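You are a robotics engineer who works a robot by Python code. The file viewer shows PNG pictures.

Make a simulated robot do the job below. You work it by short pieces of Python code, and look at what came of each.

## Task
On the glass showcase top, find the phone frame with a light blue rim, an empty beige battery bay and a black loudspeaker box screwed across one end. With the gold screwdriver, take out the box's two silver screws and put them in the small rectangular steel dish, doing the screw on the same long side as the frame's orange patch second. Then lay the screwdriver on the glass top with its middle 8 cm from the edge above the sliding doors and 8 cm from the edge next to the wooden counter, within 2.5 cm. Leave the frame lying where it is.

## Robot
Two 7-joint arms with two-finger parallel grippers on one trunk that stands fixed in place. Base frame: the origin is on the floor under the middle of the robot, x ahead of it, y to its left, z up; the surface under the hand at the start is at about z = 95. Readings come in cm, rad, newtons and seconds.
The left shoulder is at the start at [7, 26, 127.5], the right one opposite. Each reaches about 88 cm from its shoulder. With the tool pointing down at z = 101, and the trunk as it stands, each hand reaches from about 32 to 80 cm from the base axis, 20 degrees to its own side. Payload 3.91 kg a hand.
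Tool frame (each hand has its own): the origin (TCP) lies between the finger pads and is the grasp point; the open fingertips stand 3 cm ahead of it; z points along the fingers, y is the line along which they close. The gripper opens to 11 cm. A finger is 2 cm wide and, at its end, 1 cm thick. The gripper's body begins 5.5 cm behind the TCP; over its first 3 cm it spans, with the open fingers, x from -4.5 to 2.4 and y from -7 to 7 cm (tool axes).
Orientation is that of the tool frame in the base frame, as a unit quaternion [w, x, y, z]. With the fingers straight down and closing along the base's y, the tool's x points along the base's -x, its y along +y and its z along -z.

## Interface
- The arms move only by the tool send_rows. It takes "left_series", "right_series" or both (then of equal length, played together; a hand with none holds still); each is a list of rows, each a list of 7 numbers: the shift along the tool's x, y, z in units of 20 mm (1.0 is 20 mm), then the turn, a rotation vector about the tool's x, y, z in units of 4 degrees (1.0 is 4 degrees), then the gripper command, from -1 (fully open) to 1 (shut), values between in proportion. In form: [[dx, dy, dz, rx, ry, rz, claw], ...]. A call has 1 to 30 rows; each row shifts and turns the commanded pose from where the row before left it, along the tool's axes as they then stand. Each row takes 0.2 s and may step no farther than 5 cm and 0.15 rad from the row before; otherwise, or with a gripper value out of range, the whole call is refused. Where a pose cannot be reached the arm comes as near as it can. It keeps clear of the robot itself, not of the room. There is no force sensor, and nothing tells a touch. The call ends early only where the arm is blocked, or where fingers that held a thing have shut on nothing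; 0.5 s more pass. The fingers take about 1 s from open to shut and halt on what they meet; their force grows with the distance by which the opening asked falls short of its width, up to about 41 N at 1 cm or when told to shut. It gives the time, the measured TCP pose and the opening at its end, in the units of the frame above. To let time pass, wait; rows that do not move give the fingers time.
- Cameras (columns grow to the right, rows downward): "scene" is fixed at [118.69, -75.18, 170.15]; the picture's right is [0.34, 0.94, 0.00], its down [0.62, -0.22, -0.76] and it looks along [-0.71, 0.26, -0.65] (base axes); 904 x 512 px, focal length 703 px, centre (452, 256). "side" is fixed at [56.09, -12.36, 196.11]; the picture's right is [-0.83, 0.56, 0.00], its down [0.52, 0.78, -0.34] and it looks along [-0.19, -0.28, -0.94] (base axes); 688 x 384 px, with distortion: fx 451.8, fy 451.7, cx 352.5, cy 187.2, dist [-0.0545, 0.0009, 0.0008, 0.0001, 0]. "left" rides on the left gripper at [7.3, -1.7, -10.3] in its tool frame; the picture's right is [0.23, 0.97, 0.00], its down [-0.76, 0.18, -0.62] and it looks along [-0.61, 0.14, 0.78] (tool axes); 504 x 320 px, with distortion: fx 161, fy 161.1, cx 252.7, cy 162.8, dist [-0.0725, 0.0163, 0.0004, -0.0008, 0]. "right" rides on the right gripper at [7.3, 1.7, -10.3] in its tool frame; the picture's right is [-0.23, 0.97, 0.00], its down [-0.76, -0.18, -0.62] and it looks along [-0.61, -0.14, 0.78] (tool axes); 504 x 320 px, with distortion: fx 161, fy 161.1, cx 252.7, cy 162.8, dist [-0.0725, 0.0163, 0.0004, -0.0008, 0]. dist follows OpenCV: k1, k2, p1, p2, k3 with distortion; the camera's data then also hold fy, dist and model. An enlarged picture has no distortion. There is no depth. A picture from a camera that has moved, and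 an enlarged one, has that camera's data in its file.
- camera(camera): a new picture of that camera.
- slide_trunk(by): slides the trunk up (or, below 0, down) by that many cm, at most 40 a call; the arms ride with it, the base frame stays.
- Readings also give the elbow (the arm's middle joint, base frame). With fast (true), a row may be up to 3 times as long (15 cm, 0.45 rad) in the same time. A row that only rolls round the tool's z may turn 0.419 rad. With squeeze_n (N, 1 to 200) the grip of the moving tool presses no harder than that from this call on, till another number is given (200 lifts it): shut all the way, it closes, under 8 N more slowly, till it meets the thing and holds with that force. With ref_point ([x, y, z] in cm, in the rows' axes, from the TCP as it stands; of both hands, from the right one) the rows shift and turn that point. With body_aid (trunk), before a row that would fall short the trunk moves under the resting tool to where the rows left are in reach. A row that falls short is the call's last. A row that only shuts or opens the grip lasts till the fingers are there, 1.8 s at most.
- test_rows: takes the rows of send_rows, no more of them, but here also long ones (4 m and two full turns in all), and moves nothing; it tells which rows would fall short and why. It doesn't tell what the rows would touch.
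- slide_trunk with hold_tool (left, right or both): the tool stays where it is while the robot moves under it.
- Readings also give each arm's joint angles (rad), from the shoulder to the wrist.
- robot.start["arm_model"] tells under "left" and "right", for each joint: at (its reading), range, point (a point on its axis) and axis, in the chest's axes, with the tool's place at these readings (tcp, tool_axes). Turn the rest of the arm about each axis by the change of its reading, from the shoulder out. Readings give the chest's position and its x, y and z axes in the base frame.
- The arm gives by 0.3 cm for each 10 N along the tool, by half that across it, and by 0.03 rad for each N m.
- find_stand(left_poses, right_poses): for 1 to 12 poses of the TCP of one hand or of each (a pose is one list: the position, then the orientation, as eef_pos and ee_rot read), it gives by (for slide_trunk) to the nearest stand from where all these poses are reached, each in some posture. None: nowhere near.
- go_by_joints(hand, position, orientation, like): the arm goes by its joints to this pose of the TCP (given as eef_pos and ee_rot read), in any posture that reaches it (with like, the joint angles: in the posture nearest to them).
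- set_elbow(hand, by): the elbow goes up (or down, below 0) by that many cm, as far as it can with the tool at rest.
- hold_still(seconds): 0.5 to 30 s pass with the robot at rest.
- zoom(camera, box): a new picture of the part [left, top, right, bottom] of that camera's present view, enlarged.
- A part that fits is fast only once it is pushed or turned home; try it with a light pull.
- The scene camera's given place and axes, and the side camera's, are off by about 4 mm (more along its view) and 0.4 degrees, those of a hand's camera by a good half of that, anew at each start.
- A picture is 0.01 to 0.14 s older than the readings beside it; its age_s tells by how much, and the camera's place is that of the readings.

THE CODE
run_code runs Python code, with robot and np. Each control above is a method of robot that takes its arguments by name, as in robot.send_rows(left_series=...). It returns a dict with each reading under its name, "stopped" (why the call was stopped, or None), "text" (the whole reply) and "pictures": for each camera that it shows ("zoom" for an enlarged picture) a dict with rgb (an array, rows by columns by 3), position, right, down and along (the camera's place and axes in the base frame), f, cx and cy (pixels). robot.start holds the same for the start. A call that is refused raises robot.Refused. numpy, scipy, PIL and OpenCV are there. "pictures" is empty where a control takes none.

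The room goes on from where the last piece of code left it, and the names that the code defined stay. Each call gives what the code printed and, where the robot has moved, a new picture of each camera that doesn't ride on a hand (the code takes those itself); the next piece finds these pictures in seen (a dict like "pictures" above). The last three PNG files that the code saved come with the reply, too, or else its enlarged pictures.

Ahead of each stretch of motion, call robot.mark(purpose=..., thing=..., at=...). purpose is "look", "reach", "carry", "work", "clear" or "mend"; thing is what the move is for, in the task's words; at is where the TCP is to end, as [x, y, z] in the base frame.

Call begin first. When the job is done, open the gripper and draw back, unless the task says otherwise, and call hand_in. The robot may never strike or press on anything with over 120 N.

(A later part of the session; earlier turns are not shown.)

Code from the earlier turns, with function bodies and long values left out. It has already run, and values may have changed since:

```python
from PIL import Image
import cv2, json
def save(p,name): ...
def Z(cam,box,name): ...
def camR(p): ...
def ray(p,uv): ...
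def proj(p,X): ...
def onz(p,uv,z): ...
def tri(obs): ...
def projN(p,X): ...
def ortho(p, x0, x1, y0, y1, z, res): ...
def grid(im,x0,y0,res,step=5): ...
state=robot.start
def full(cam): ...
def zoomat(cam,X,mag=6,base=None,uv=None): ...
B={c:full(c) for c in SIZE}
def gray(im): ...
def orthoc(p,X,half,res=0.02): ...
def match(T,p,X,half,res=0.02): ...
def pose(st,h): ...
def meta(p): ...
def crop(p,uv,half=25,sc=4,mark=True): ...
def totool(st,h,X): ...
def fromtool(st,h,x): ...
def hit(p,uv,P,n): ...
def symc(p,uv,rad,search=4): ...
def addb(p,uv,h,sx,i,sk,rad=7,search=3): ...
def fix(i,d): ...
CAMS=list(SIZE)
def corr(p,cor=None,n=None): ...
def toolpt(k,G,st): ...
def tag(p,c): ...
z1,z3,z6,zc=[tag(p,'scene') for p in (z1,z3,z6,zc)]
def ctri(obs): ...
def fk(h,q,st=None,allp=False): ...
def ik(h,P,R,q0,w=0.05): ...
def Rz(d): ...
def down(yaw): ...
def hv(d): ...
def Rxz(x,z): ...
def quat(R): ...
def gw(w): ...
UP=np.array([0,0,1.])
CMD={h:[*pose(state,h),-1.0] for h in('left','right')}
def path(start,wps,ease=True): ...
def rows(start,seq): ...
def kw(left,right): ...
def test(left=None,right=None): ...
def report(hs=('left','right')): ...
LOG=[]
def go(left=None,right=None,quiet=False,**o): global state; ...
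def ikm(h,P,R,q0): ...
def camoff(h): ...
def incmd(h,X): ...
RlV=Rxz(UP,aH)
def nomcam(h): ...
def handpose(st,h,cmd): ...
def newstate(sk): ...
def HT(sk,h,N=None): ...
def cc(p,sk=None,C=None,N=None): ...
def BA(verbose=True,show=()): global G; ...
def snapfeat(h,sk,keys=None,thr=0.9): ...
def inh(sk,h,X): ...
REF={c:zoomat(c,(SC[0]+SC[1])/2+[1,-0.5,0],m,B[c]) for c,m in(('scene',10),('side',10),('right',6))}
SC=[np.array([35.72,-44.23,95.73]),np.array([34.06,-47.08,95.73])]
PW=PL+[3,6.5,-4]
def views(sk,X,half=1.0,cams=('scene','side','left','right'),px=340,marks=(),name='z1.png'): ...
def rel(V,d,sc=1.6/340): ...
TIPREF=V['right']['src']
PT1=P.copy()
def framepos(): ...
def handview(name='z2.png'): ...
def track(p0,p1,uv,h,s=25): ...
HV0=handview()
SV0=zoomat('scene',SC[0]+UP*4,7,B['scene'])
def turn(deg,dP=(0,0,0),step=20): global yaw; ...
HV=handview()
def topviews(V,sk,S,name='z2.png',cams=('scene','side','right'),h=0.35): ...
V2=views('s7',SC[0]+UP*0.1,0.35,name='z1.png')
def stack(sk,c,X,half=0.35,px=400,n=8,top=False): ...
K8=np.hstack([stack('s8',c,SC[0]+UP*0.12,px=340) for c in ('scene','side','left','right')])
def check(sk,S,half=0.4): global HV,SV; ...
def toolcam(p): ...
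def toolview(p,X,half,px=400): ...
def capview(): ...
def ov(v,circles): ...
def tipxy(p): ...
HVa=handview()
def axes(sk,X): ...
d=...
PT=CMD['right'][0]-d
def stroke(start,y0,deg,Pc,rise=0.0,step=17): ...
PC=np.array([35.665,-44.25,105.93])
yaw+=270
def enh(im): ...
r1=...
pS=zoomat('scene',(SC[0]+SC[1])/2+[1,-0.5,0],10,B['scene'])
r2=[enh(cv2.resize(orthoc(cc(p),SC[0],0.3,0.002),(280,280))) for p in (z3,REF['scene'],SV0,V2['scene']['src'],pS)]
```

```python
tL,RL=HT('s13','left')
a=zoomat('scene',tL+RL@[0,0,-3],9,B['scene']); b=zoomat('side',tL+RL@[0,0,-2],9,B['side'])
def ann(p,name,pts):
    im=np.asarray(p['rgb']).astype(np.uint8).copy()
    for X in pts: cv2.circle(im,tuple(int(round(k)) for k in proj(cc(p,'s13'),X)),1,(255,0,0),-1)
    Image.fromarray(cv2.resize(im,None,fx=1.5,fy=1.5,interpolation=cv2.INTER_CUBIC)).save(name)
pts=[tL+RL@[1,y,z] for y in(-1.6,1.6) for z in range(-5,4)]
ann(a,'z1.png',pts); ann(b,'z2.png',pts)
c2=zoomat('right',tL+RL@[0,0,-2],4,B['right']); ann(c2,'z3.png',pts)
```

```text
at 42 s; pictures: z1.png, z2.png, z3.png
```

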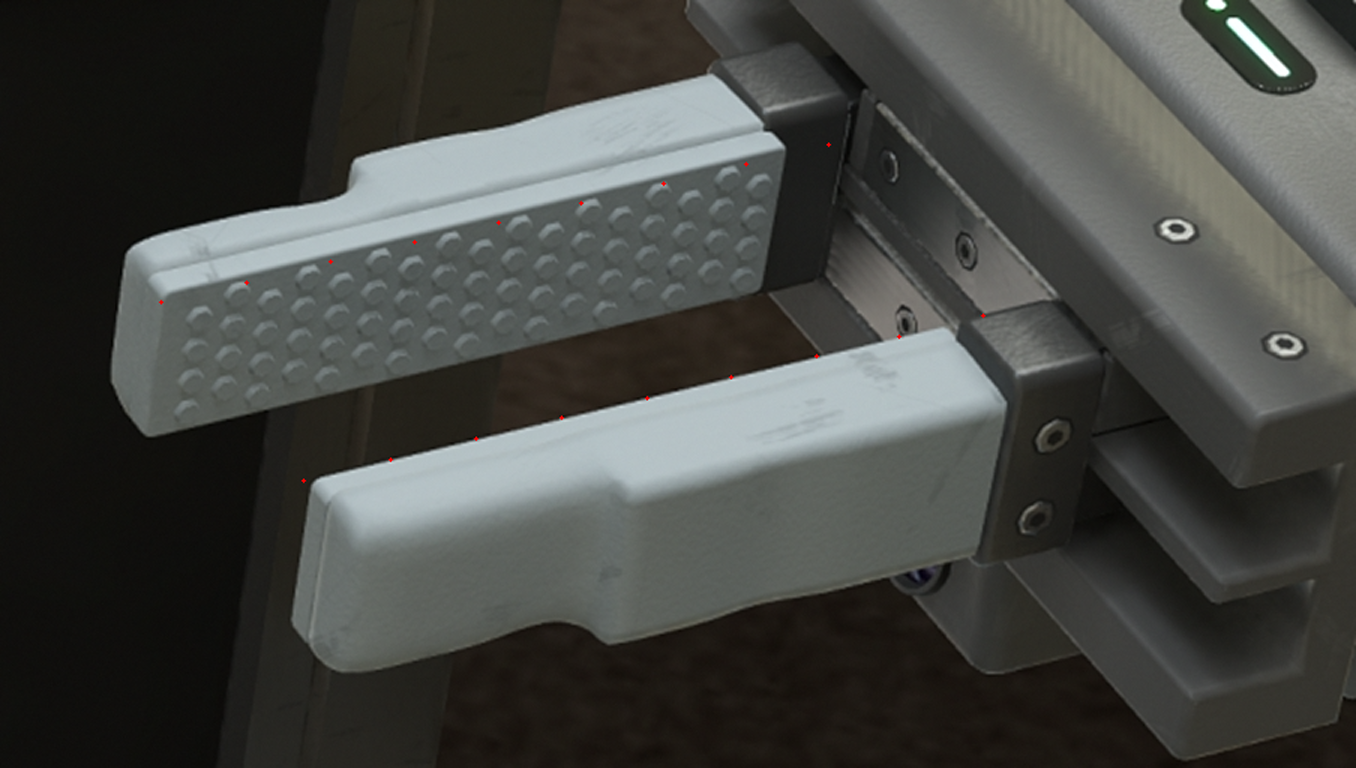

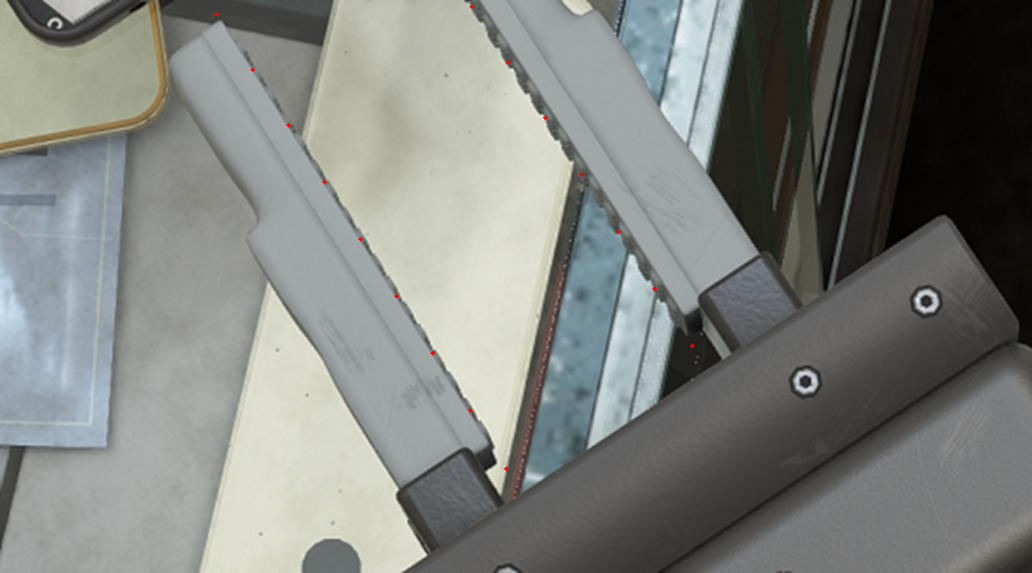

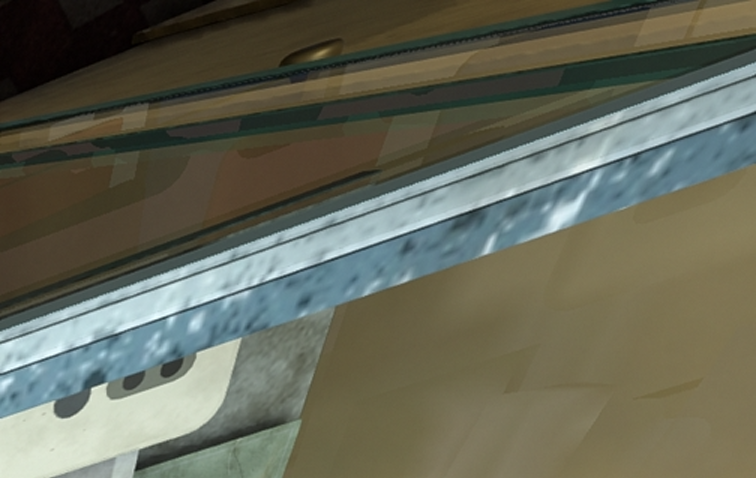

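```python
ims=[enh(toolview(p,[0,0,7.6],1.1,360)['rgb']) for p in (TIPREF,HV0,HVa,HV)]
def side_(p,sk,X,half,px):
    q=cc(p,sk); d=X-q['position']; d/=np.linalg.norm(d); r=np.cross(d,UP); r/=np.linalg.norm(r); dn=np.cross(d,r)
    a=(np.arange(px)-px/2)*2*half/px; A,Bm=np.meshgrid(a,a); uv=projN(q,X+A[...,None]*r+Bm[...,None]*dn).astype(np.float32)
    return cv2.remap(np.asarray(p['rgb']).astype(np.uint8),uv[...,0],uv[...,1],cv2.INTER_CUBIC)
X=SC[0]+UP*0.15
ims2=[enh(side_(SV0,'s6',X,.35,360)),enh(side_(V2['scene']['src'],'s7',X,.35,360)),cv2.resize(K8[:,:340],(360,360)),enh(side_(pS,'s13',X,.35,360))]
Image.fromarray(np.vstack([np.hstack(ims),np.hstack(ims2)])).save('z1.png')
```

```text
at 42 s; pictures: z1.png
```

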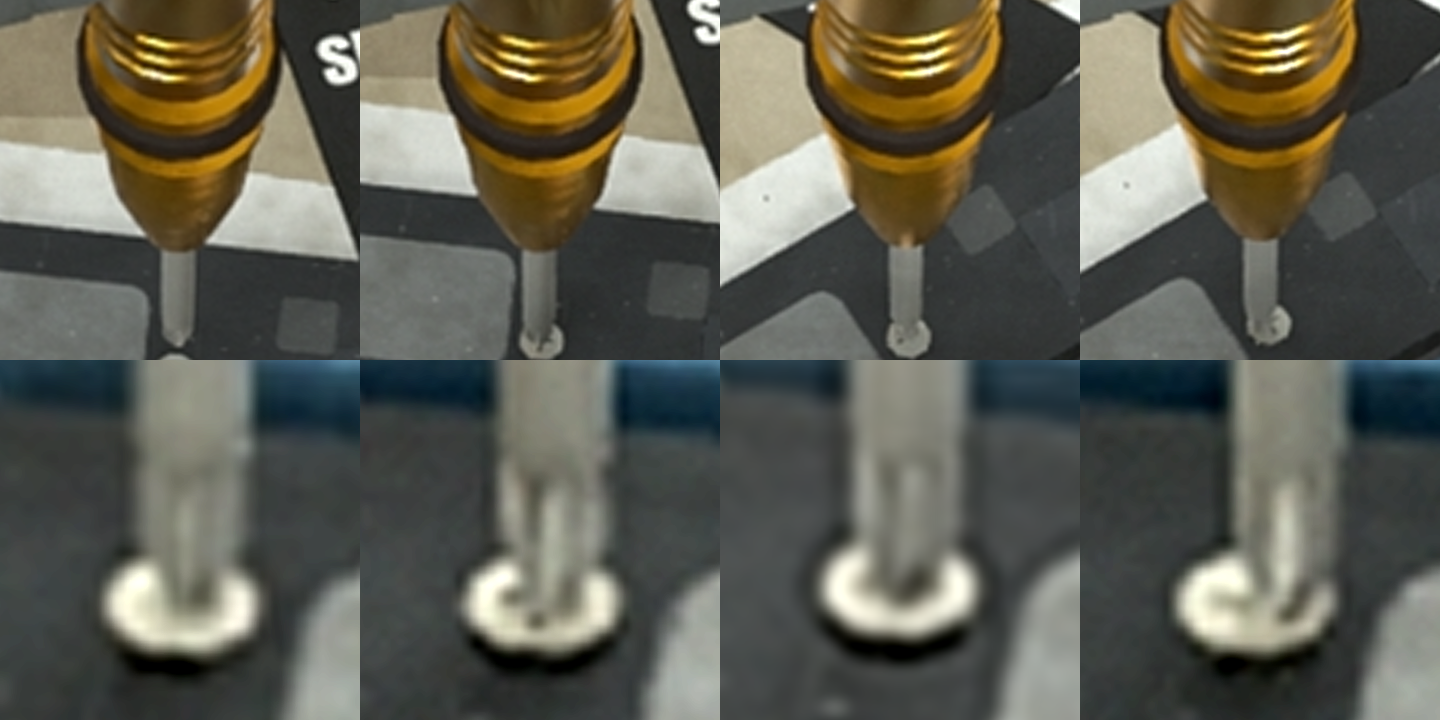

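```python
gB=np.array([PW[0],-36.8,PW[2]])          # where the left pads will hold the steel shaft
PB=gB+UP*(10.25-1.15)
P=CMD['right'][0]
sr=path(CMD['right'],[(P+UP*1.0,down(310),1.0,3),(PB,down(180),1.0,21)])
# even out the turn so that no row is too long
w=np.array([0,0,0,.3,.7]+[1]*17+[.7,.3]); f=np.cumsum(w)/w.sum(); sr=[(p,down(310-130*k),g) for (p,_,g),k in zip(sr,f)]
test(right=sr)
robot.mark(purpose='mend',thing='gold screwdriver',at=PB.tolist())
go(right=sr); yaw=180; newstate('s14')
tR,RR=HT('s14','right')
V=views('s14',gB+UP*0.5,2.2,cams=('scene','side','left'),px=440,marks=[tR+RR@[0,0,z] for z in (8,10.25)])
```

```text
right_series 24 max step 1.4611304590526335 0.1194172646101394
every row is in reach
t 47.1 stopped None chest z 127.48
right [ 52.66 -36.89 117.1 ] err [ 0.146 -0.09  -0.079] rot err [0.    0.115 0.   ] w 0.99 q [-0.785, 2.484, 0.757, 1.728, -1.21, 0.546, -0.651] elbow [30.81, -47.49, 148.02]
at 47 s; pictures: scene, side, z1.png
```

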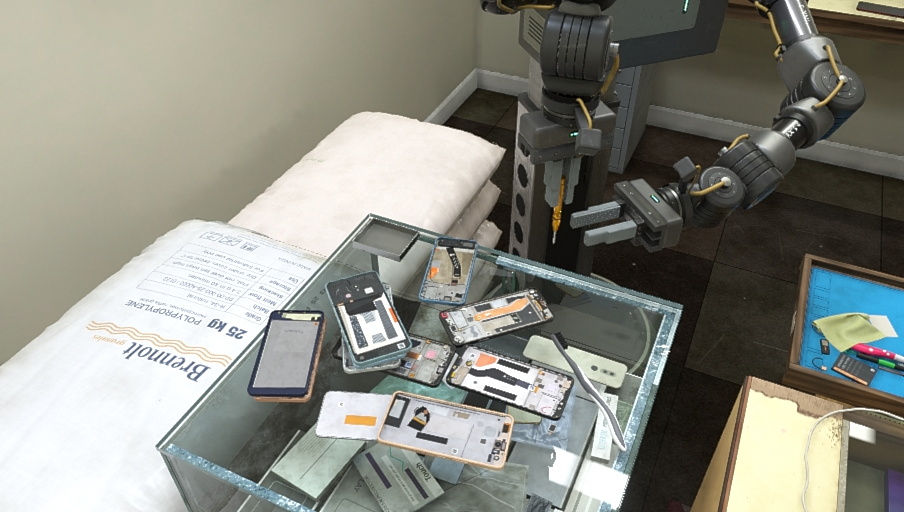

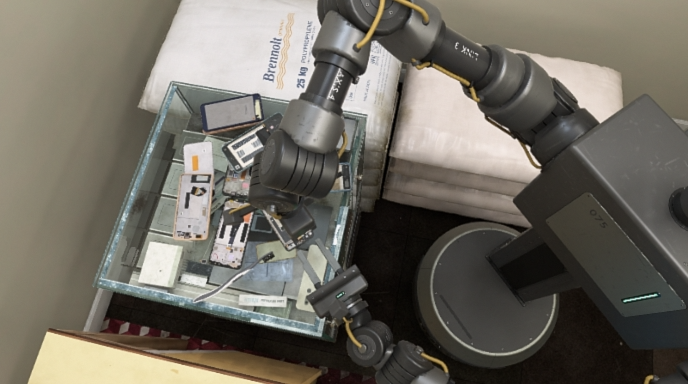

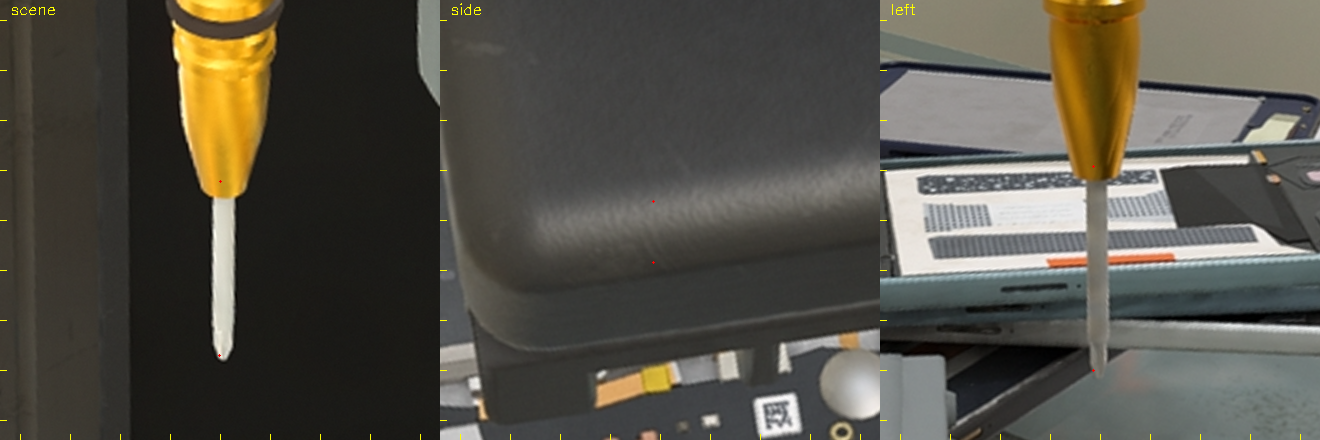

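```python
Xt=tri([(V['scene'],(223,359)),(V['left'],(219,375))]); Xn=tri([(V['scene'],(224,187)),(V['left'],(215,172))]); print(Xt,Xn)
lt,ln=inh('s14','left',Xt[0]),inh('s14','left',Xn[0]); print(lt,ln,inh('s14','right',Xt[0]),inh('s14','right',Xn[0]))
mid=(lt+ln)/2; PL2=PW+RlV@[ln[0]-1.15,mid[1],mid[2]-1.8]; print(PL2)
go(left=path(CMD['left'],[(PL2,RlV,gw(1.8),6)])+[(PL2,RlV,gw(1.8)),(PL2,RlV,1.0)]); report(['right']); newstate('s15')
V=views('s15',gB+UP*2,3.2,cams=('scene','left','right'),px=440)
```

```text
(array([ 52.544, -36.802, 106.83 ]), [0.028, 0.028]) (array([ 52.579, -36.806, 109.073]), [0.023, 0.023])
[-1.23  -0.081  6.792] [ 1.014 -0.116  6.796] [-0.036 -0.043 10.31 ] [-0.003 -0.039  8.066]
[ 52.612 -34.934 107.943]
t 49.2 stopped None chest z 127.48
left [ 52.64 -34.98 107.91] err [ 0.028 -0.046 -0.033] rot err [0.229 0.115 0.344] w 0.08 q [1.157, -0.307, -1.548, 0.883, -0.026, 0.375, -2.0] elbow [39.37, 11.46, 113.58]
t 49.2 stopped None chest z 127.48
right [ 52.65 -36.92 117.11] err [ 0.136 -0.12  -0.069] rot err [-0.    -0.115  0.115] w 0.99 q [-0.784, 2.482, 0.757, 1.73, -1.21, 0.545, -0.653] elbow [30.59, -47.38, 147.94]
at 49 s; pictures: scene, side, z1.png
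```

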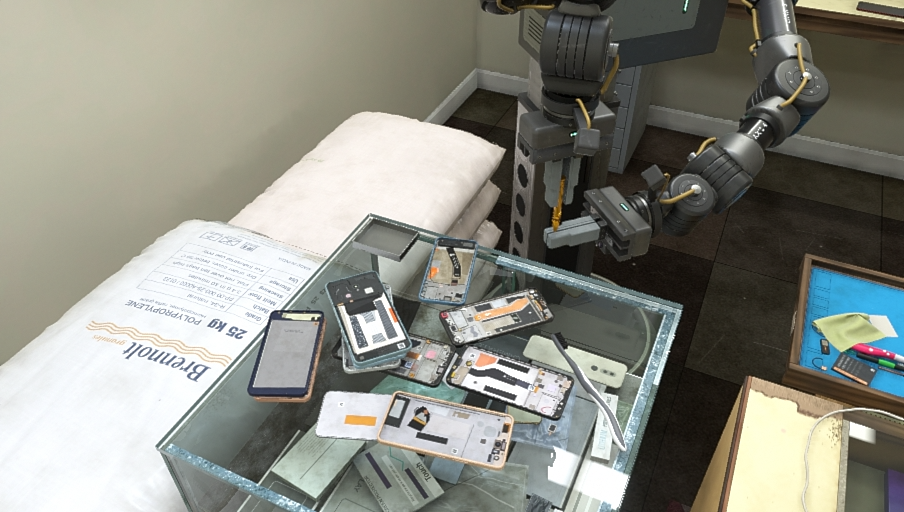

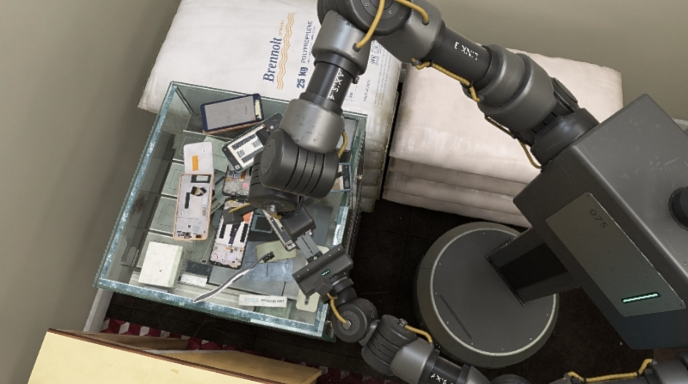

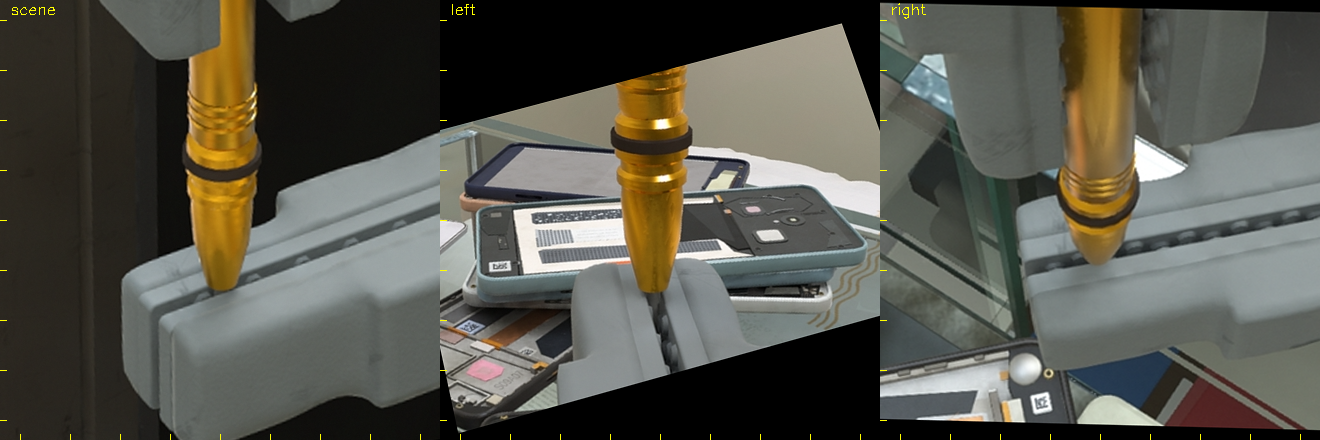

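```python
o2=gw(2.1); R180=down(180); PB2=PB-UP*4.2
go(right=[(PB,R180,o2)]*2); newstate('s16')
V1=views('s16',gB+UP*2,3.2,cams=('scene','left'),px=440,name='z3.png')
mv=[track(V[c],V1[c],uv,(30,20)) for c,uv in(('scene',(222,168)),('left',(212,142)))]; print(mv,state['left_grip_width'])
if max(np.abs(m[0]).max() for m in mv)<8:
    go(right=path(CMD['right'],[(PB2,R180,o2,6)])); newstate('s17')
    tR,RR=HT('s17','right')
    V=views('s17',gB+UP*5.5,5.5,cams=('scene','left'),px=660,marks=[tR+RR@[0,0,z] for z in range(-5,5)])
    CV=zoomat('right',None,2.5,B['right'],uv=proj(toolcam(B['right']),[0,0,-1])); Image.fromarray(ov(toolview(CV,[0,0,-1],3.5,660),[((0,0,1.45),.55),((0,0,-5.1),.6)])).save('z2.png')
```

```text
t 50.2 stopped None chest z 127.48
right [ 52.71 -36.84 117.09] err [ 0.196 -0.04  -0.089] rot err [ 0.115 -0.115  0.115] w 2.05 q [-0.785, 2.485, 0.759, 1.728, -1.21, 0.545, -0.651] elbow [30.45, -47.76, 148.01]
[(array([-0.876, -2.927]), 1.0), (array([4.896, 0.543]), 0.98)] 0.08
t 51.8 stopped None chest z 127.48
right [ 52.53 -36.72 112.72] err [ 0.016  0.08  -0.259] rot err [-0.    -0.115  0.115] w 2.05 q [-0.855, 2.464, 0.745, 1.765, -1.143, 0.463, -0.611] elbow [31.74, -48.35, 145.96]
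at 52 s; pictures: scene, side, z3.png, z1.png, z2.png
```

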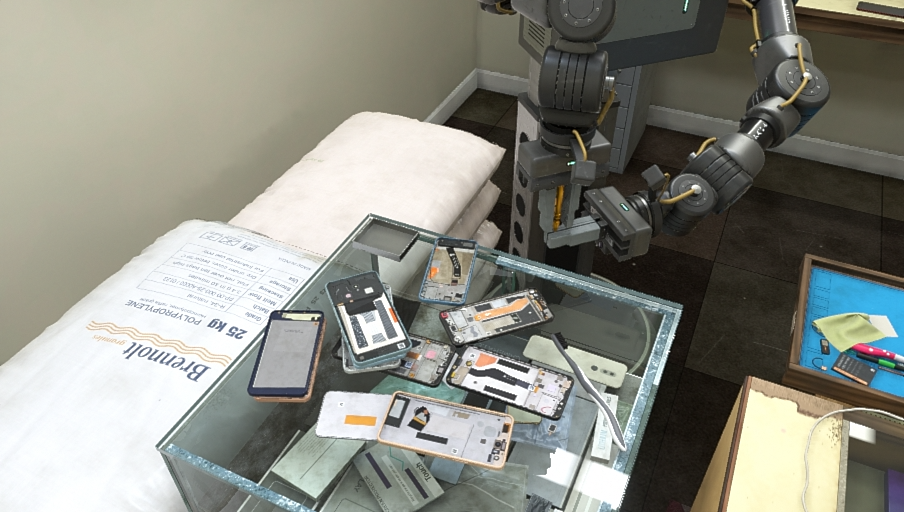

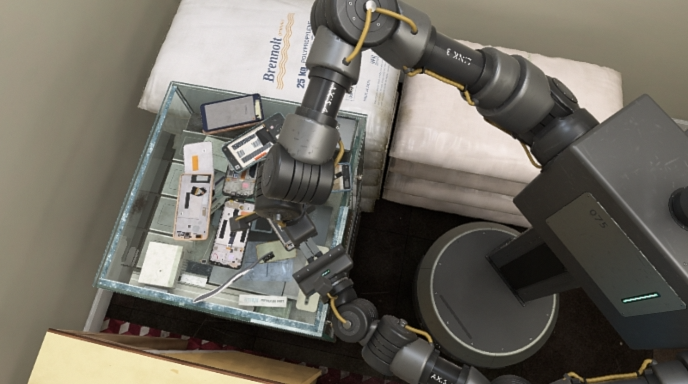

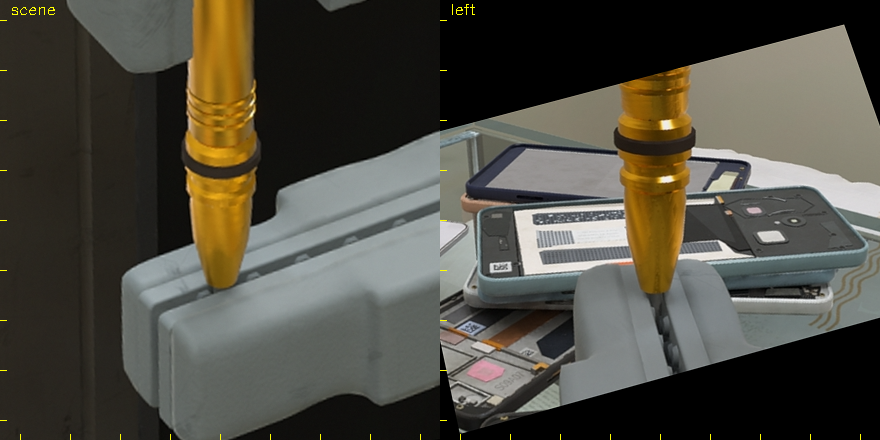

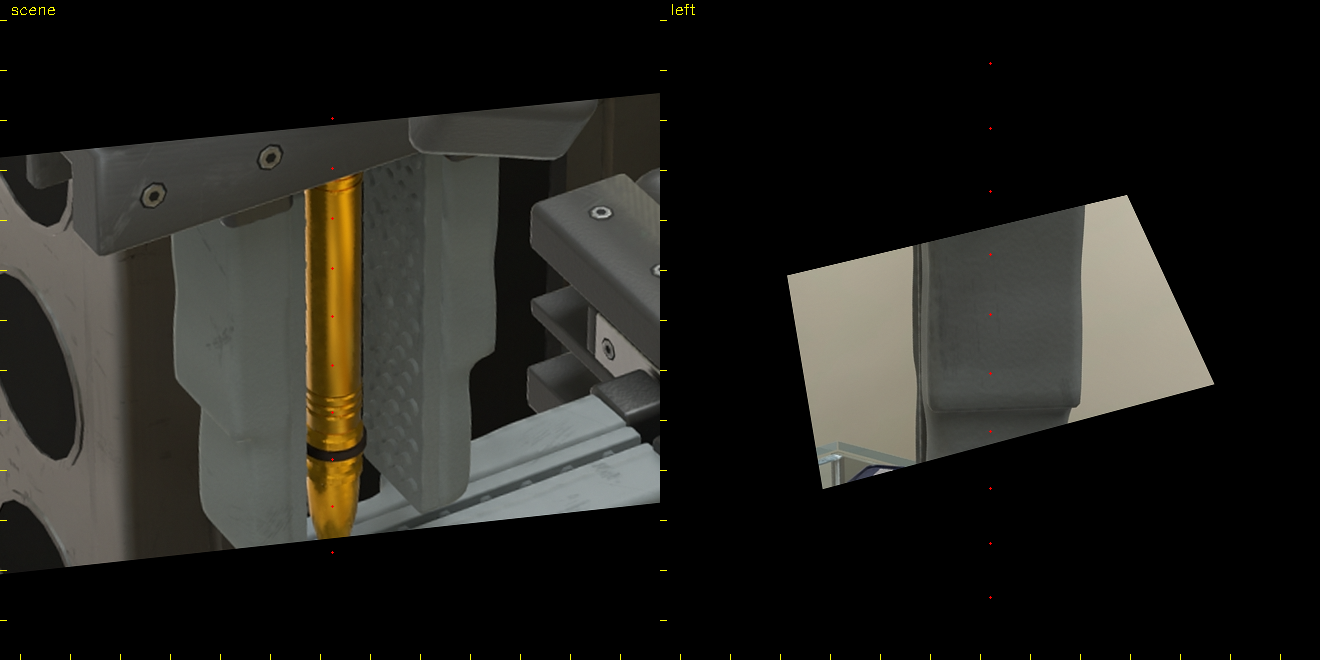

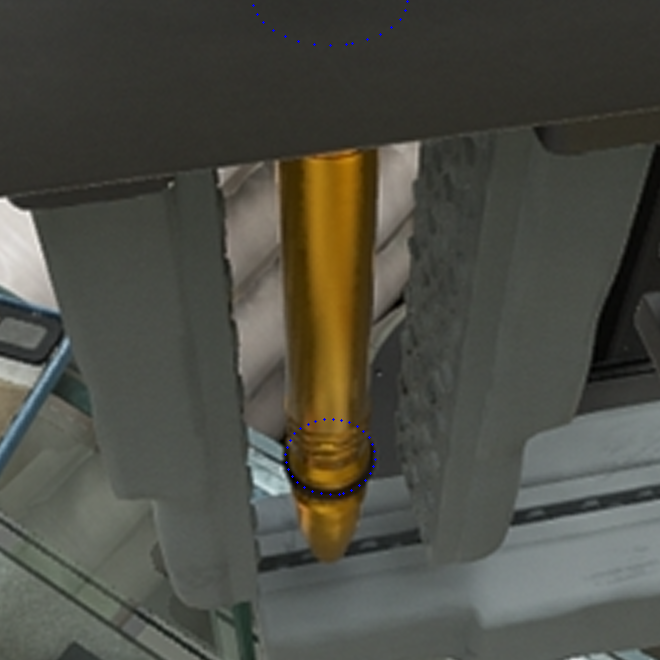

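```python
V=views('s17',gB+UP*2.6,2.2,cams=('left','scene'),px=600,marks=[tR+RR@[0,0,z] for z in range(1,5)]+[tR+RR@[x,-1.9,z] for z in (1,2) for x in(-1,0,1)])
```

```text
at 52 s; pictures: z1.png
```

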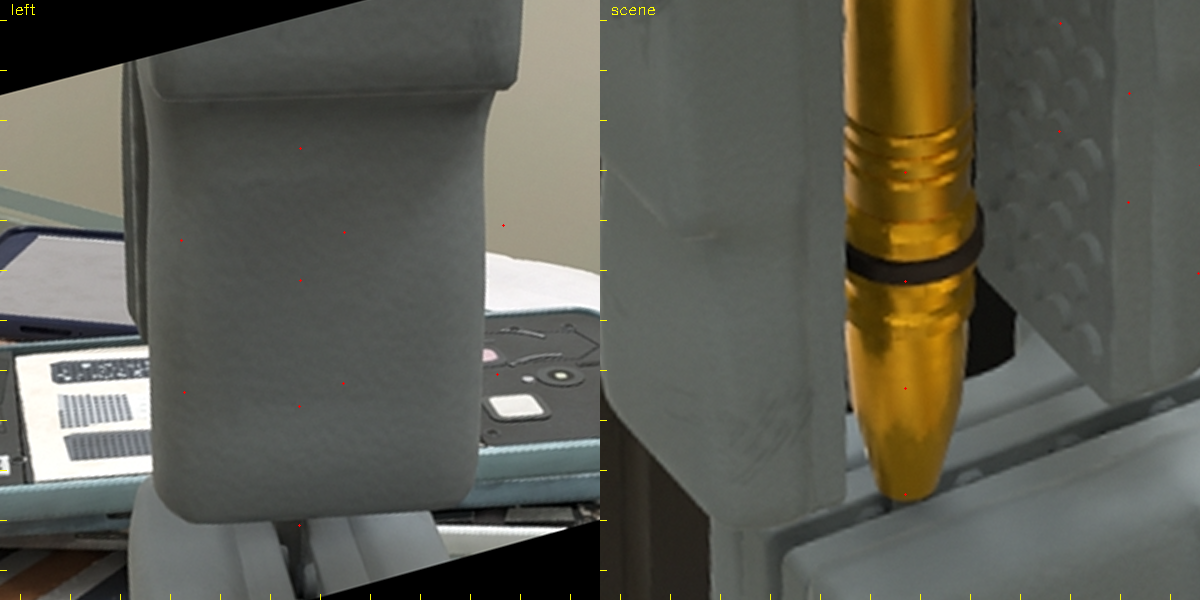

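```python
PB3=PB2+[-0.05,0,0]
go(right=[(PB3,R180,gw(1.7)),(PB3,R180,1.0)]); report(['left']); newstate('s18')
CV=zoomat('right',None,2.5,B['right'],uv=proj(toolcam(B['right']),[0,0,-1])); Image.fromarray(ov(toolview(CV,[0,0,-1],3.5,660),[((0,0,1.45),.55)])).save('z2.png')
```

```text
t 52.5 stopped None chest z 127.48
right [ 52.48 -36.73 112.69] err [ 0.016  0.07  -0.289] rot err [-0.    -0.229  0.115] w 0.9 q [-0.855, 2.464, 0.745, 1.768, -1.141, 0.459, -0.607] elbow [31.63, -47.85, 146.26]
t 52.5 stopped None chest z 127.48
left [ 52.43 -34.95 107.92] err [-0.182 -0.016 -0.023] rot err [ 0.344 -0.115  0.229] w 0.08 q [1.157, -0.305, -1.548, 0.888, -0.026, 0.374, -2.002] elbow [39.3, 11.68, 113.46]
at 53 s; pictures: scene, side, z2.png
```

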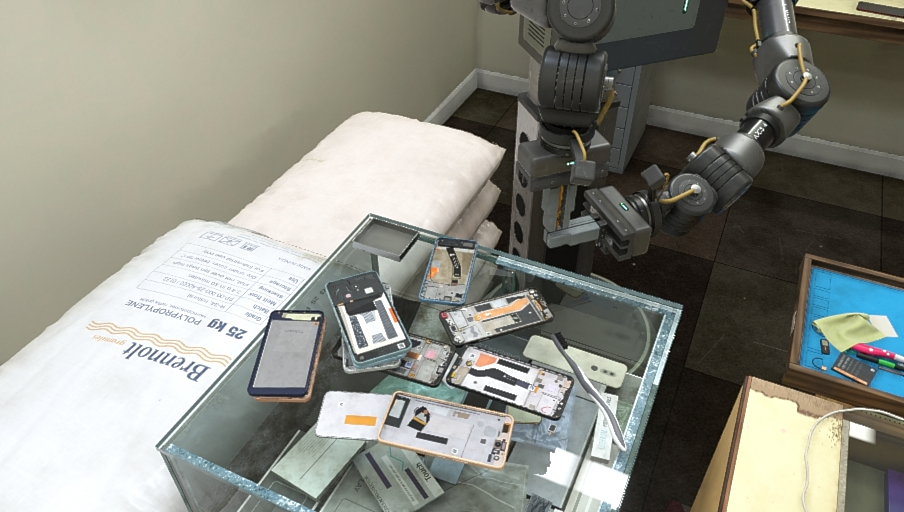

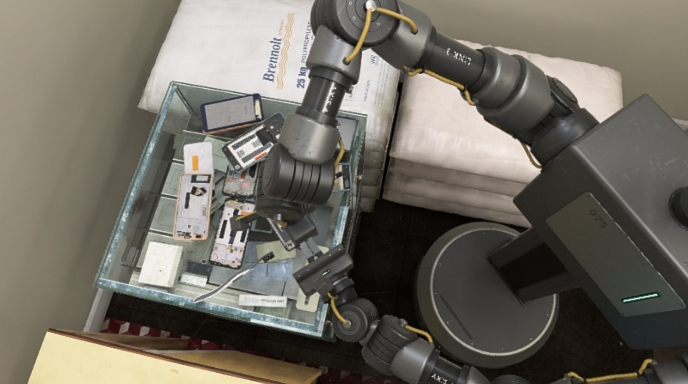

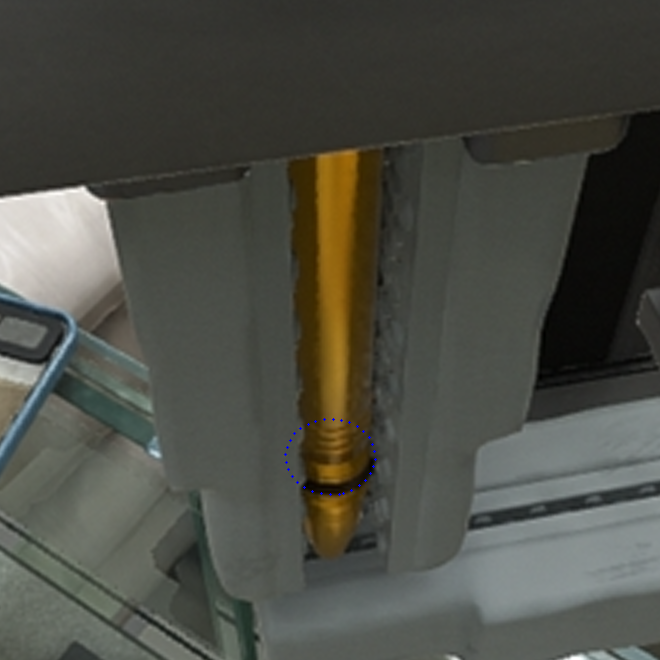

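```python
def evenyaw(seq,y0,y1,lead=0,tail=0):
    n=len(seq)-lead-tail; w=np.array([0]*lead+[.3,.7]+[1]*(n-4)+[.7,.3]+[0]*tail); f=np.cumsum(w)/w.sum()
    return [(p,down(y0+(y1-y0)*k),g) for (p,_,g),k in zip(seq,f)]
TIP=np.array([0,0,6.05]); o25=gw(2.6)
sl=[(PL2,RlV,o25)]*3+path((PL2,RlV,o25),[(PW,RlV,o25,6)])
PH=np.array([35.67,-44.24,95.73+6.05+0.7])
sr=[(PB3,R180,1.0)]*5+path(CMD['right'],[(PB3+[-0.3,-1.0,0],R180,1.0,2),(PH+[1.2,0.6,1.5],R180,1.0,14),(PH,R180,1.0,4)])
sr=evenyaw(sr,180,35,lead=5)
test(left=sl,right=sr)
robot.mark(purpose='carry',thing='gold screwdriver to the first silver screw',at=(SC[0]+UP*6.0).tolist())
go(left=sl,right=sr); yaw=35; newstate('s19'); framepos()
tR,RR=HT('s19','right')
V=views('s19',SC[0]+UP*0.35,0.8,marks=[SC[0],tR+RR@TIP]); HVD=handview()
Image.fromarray(ov(toolview(HVD,[0,0,4.5],1.5,500),[((0,0,1.45),.55),((0,0,3.85),.24),((0,0,6.05),.03)])).save('z2.png')
```

```text
left_series 25 max step 1.202842134327727 6.123233995736766e-17
right_series 25 max step 1.7678153279975575 0.14059596752176584
every row is in reach
t 58.3 stopped None chest z 127.52
left [ 52.49 -30.01 108.08] err [-0.024 -0.07   0.001] rot err [0.    0.    0.229] w 2.58 q [1.154, -0.143, -1.546, 1.117, -0.024, 0.311, -1.998] elbow [41.1, 17.57, 112.63]
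right [ 35.71 -44.23 102.3 ] err [ 0.04  0.01 -0.18] rot err [ 0.219  0.069 -0.306] w 0.9 q [-0.782, 1.977, 0.571, 2.288, -1.192, 0.056, 1.95] elbow [20.6, -60.31, 137.11]
frame [('sub', [-0.036, -0.036], 0.99), ('dot1', [-0.017, -0.017], 1.0)]
at 58 s; pictures: scene, side, z1.png, z2.png
```

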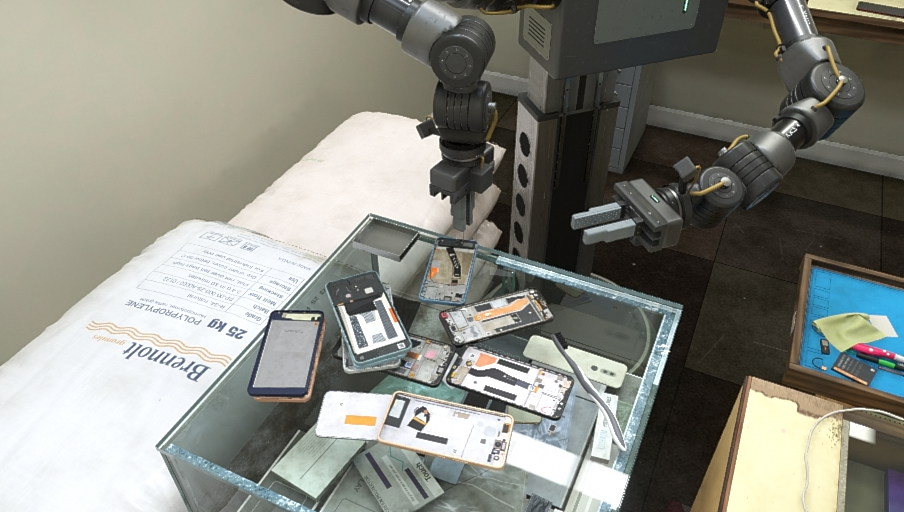

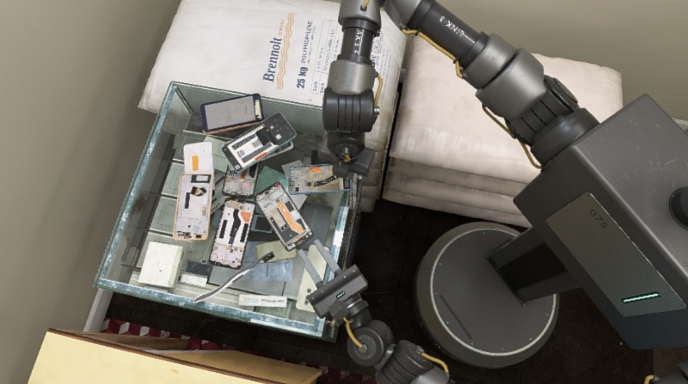

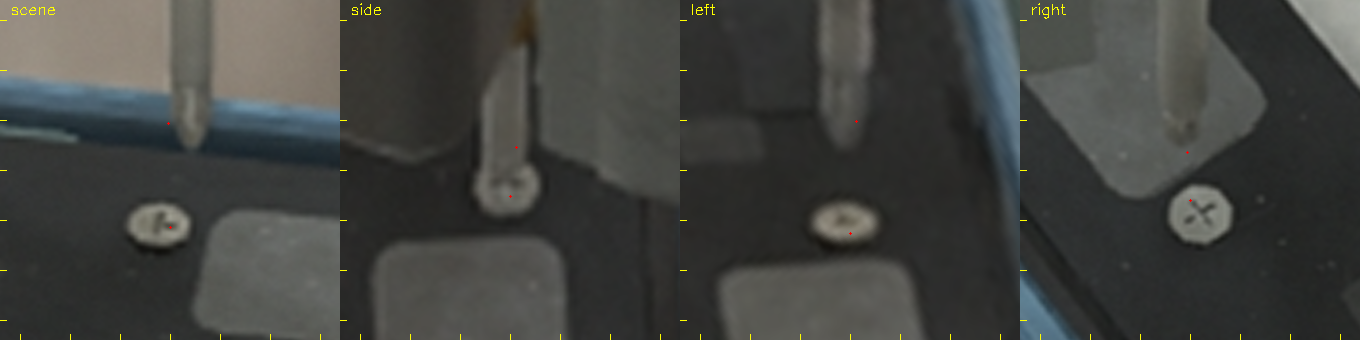

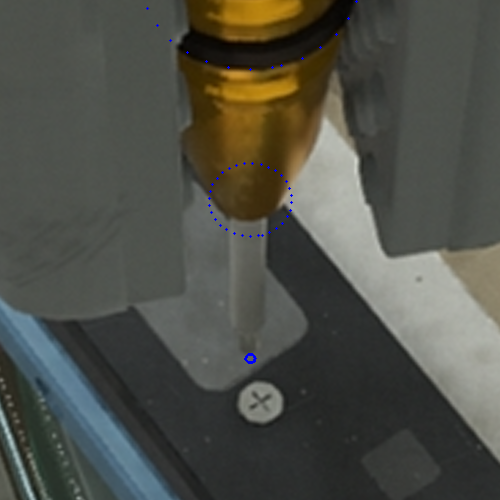

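```python
d=rel(V,{'scene':((191,148),(159,225)),'side':((165,None),(167,186)),'left':((166,147),(164,221)),'right':((162,139),(180,213))})
SC[0]=np.array([35.68,-44.275,95.73]); SC[1]=SC[1]+[-0.02,-0.05,0]
TIP=np.array([-0.10,0.0,6.13])
PT=CMD['right'][0]-d*[0.9,0.9,1]; print(PT)
robot.mark(purpose='work',thing='first silver screw',at=(PT-UP*0.25).tolist())
go(right=path(CMD['right'],[(PT+UP*0.2,down(yaw),1.0,2),(PT-UP*0.27,down(yaw),1.0,4)]))
def screwh(S):
    """apparent shift of the head's near rim against the box (scene camera) -> rise"""
    p=zoomat('scene',(SC[0]+SC[1])/2+[1,-0.5,0],10,B['scene']); o=[]
    for X,h in (([36.0,-45.0,95.73],0.3),):
        X=np.array(X); T=orthoc(cc(REF['scene']),X,h,0.005); o.append((match(T,cc(p),X,h+0.25,0.005)[2]-X))
    return p,o[0]
S0=[np.array([35.72,-44.23,95.73]),np.array([34.06,-47.08,95.73])]; HIST=[]
def check(sk,i,half=0.5,up=0.15):
    global HV,FS
    newstate(sk); framepos(); p,FS=screwh(None); S=S0[i]+FS; print('box shift',FS,'yaw',yaw)
    im=np.hstack([stack(sk,c,S+UP*up,half,340,3) for c in ('scene','side','left','right')])
    for k in range(4):
        for j in range(20,340,50): cv2.line(im,(340*k+j,334),(340*k+j,340),(255,255,0),1); cv2.line(im,(340*k,j),(340*k+6,j),(255,255,0),1)
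    HIST.append(im); Image.fromarray(np.vstack(HIST[-2:])).save('z1.png'); HV=handview()
check('s20',0)
```

```text
rel [0.096 0.133 0.514] res [ 0.007 -0.005 -0.001 -0.007  0.001  0.001  0.007]
[ 35.584 -44.359 101.966]
t 59.6 stopped None chest z 127.66
right [ 35.64 -44.4  101.88] err [ 0.056 -0.041  0.184] rot err [ 0.219  0.069 -0.087] w 0.9 q [-0.796, 1.974, 0.564, 2.281, -1.183, 0.042, 1.937] elbow [20.48, -60.09, 137.04]
frame [('sub', [-0.032, -0.036], 0.99), ('dot1', [-0.016, -0.017], 1.0)]
box shift [-0.036 -0.056  0.   ] yaw 35
at 60 s; pictures: scene, side, z1.png
```

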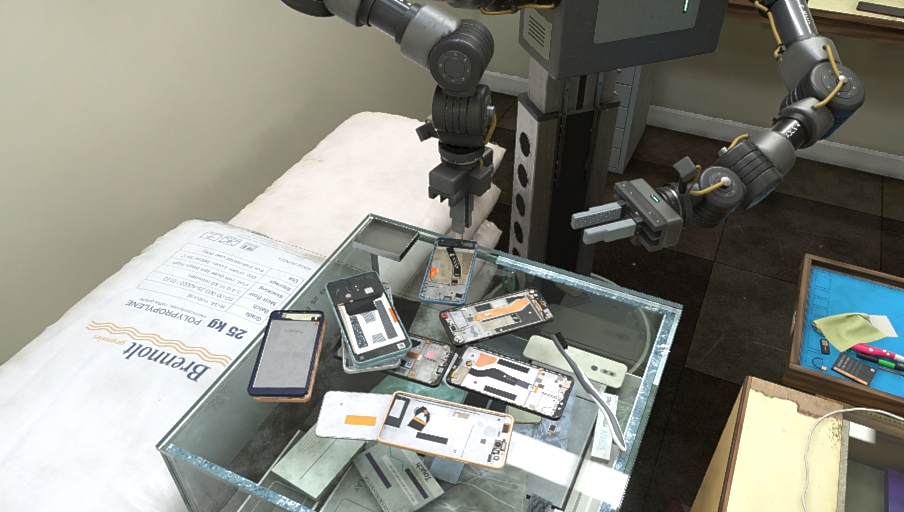

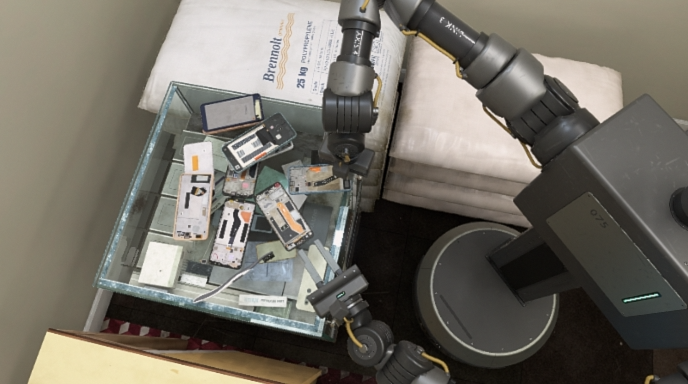

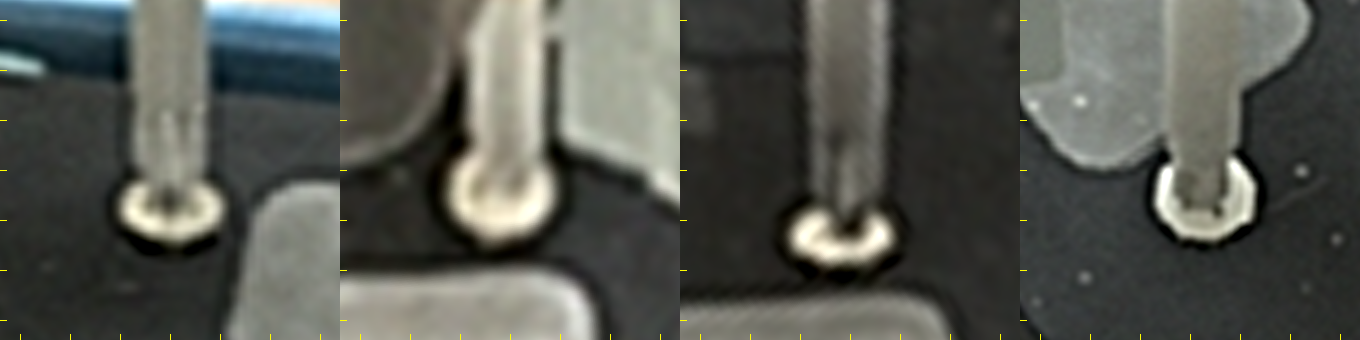

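```python
def tipgo(steps,quiet=False):
    """steps: (shift of the tip in base axes, turn about the vertical in degrees)"""
    global yaw,state
    rr=[]; y=yaw; T=CMD['right'][0]+down(y)@TIP
    for dP,da in steps:
        rr.append([*(down(y).T@np.array(dP,float)/2),0,0,-da/4,1.0]); y+=da; T=T+dP
    state=robot.send_rows(right_series=[[float(v) for v in r] for r in rr],ref_point=TIP.tolist())
    yaw=y; CMD['right']=[T-down(y)@TIP,down(y),1.0]
    LOG.append(({k:v for k,v in state.items() if k!='pictures'},{h:list(CMD[h]) for h in CMD}))
    if state['stopped']: print(state['text'])
    if not quiet: report(['right']); print('tip cmd',T)
Z3=np.zeros(3)
tipgo([(Z3,a) for a in (3,5,7,8,8,8,6)]); check('s21',0)
```

```text
t 61.4 stopped None chest z 127.37
right [ 35.68 -44.39 101.88] err [0.031 0.011 0.184] rot err [-0.088 -0.074 -0.389] w 0.9 q [-0.791, 1.983, 0.557, 2.285, -1.18, 0.038, 1.166] elbow [20.77, -60.12, 137.32]
tip cmd [ 35.666 -44.302  95.566]
frame [('sub', [-0.029, -0.032], 0.98), ('dot1', [-0.014, -0.012], 0.99)]
box shift [-0.031 -0.054  0.   ] yaw 80
at 61 s; pictures: scene, side, z1.png
```

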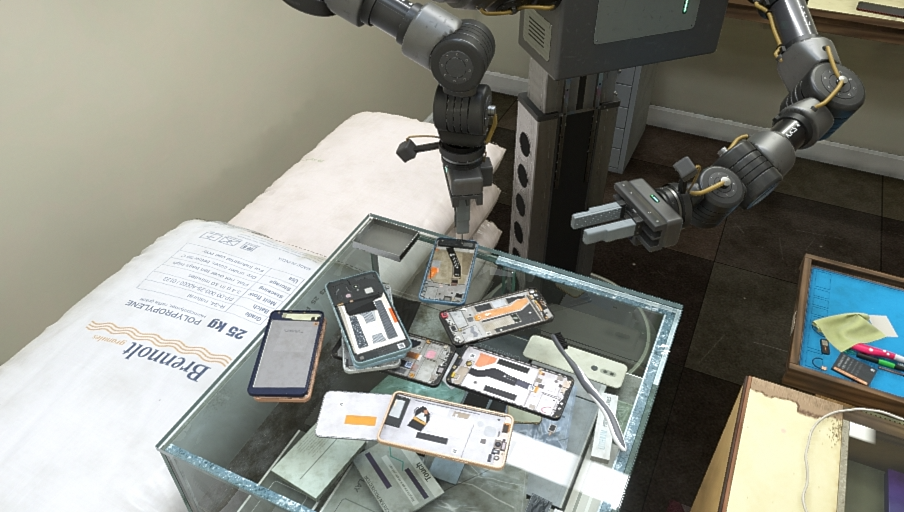

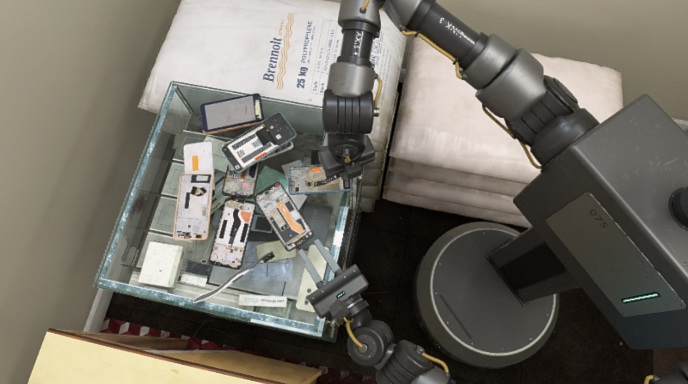

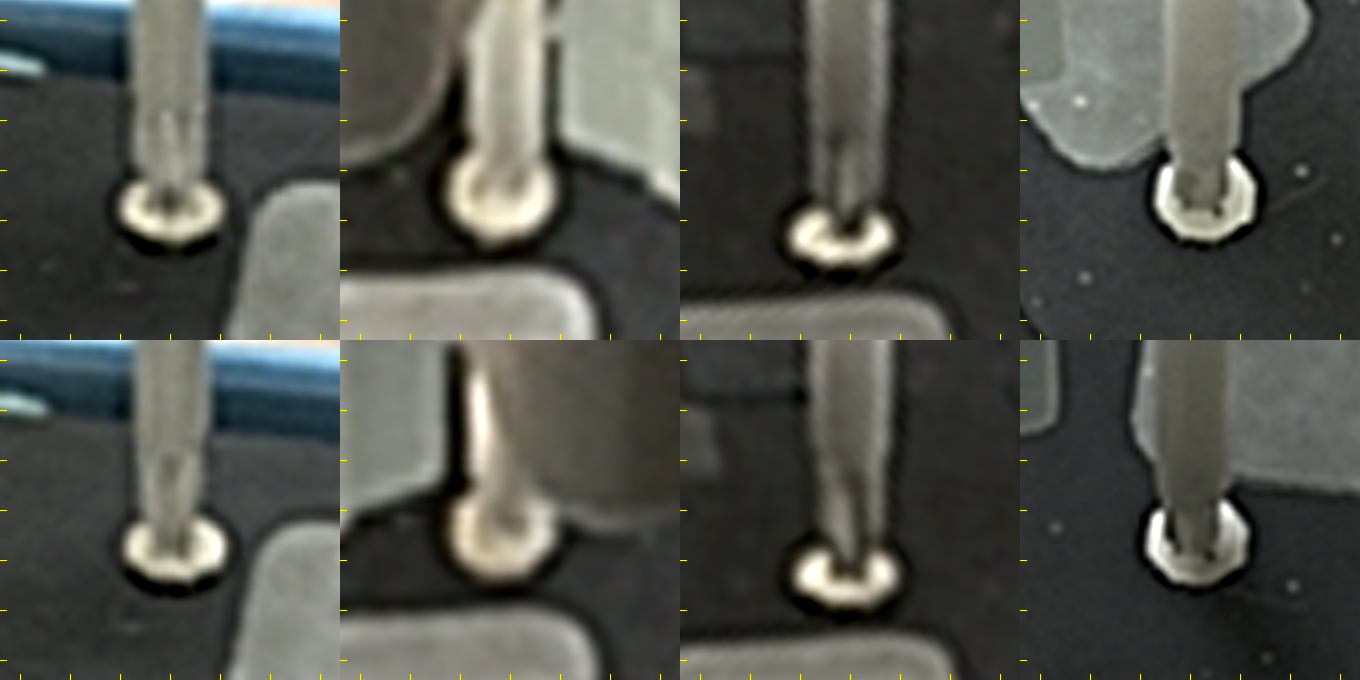

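```python
def ramp(deg,step):
    n=int(np.ceil(abs(deg)/step))+1; w=np.ones(n); w[0]=w[-1]=0.5; return [(Z3,a) for a in deg*w/w.sum()]
try: tipgo(ramp(230,17))
except robot.Refused as e: print(e); tipgo(ramp(230,8.4))
check('s22',0)
```

```text
t 64.7 stopped None chest z 127.46
right [ 35.79 -44.18 101.85] err [0.188 0.046 0.154] rot err [-0.104  0.048 -0.311] w 0.9 q [-0.782, 2.0, 0.532, 2.285, -1.155, 0.042, -2.848] elbow [21.02, -59.88, 137.83]
tip cmd [ 35.666 -44.302  95.566]
frame [('sub', [-0.002, 0.024], 0.99), ('dot1', [0.005, 0.014], 1.0)]
box shift [0.001 0.014 0.   ] yaw 309.99999999999994
at 65 s; pictures: scene, side, z1.png
```

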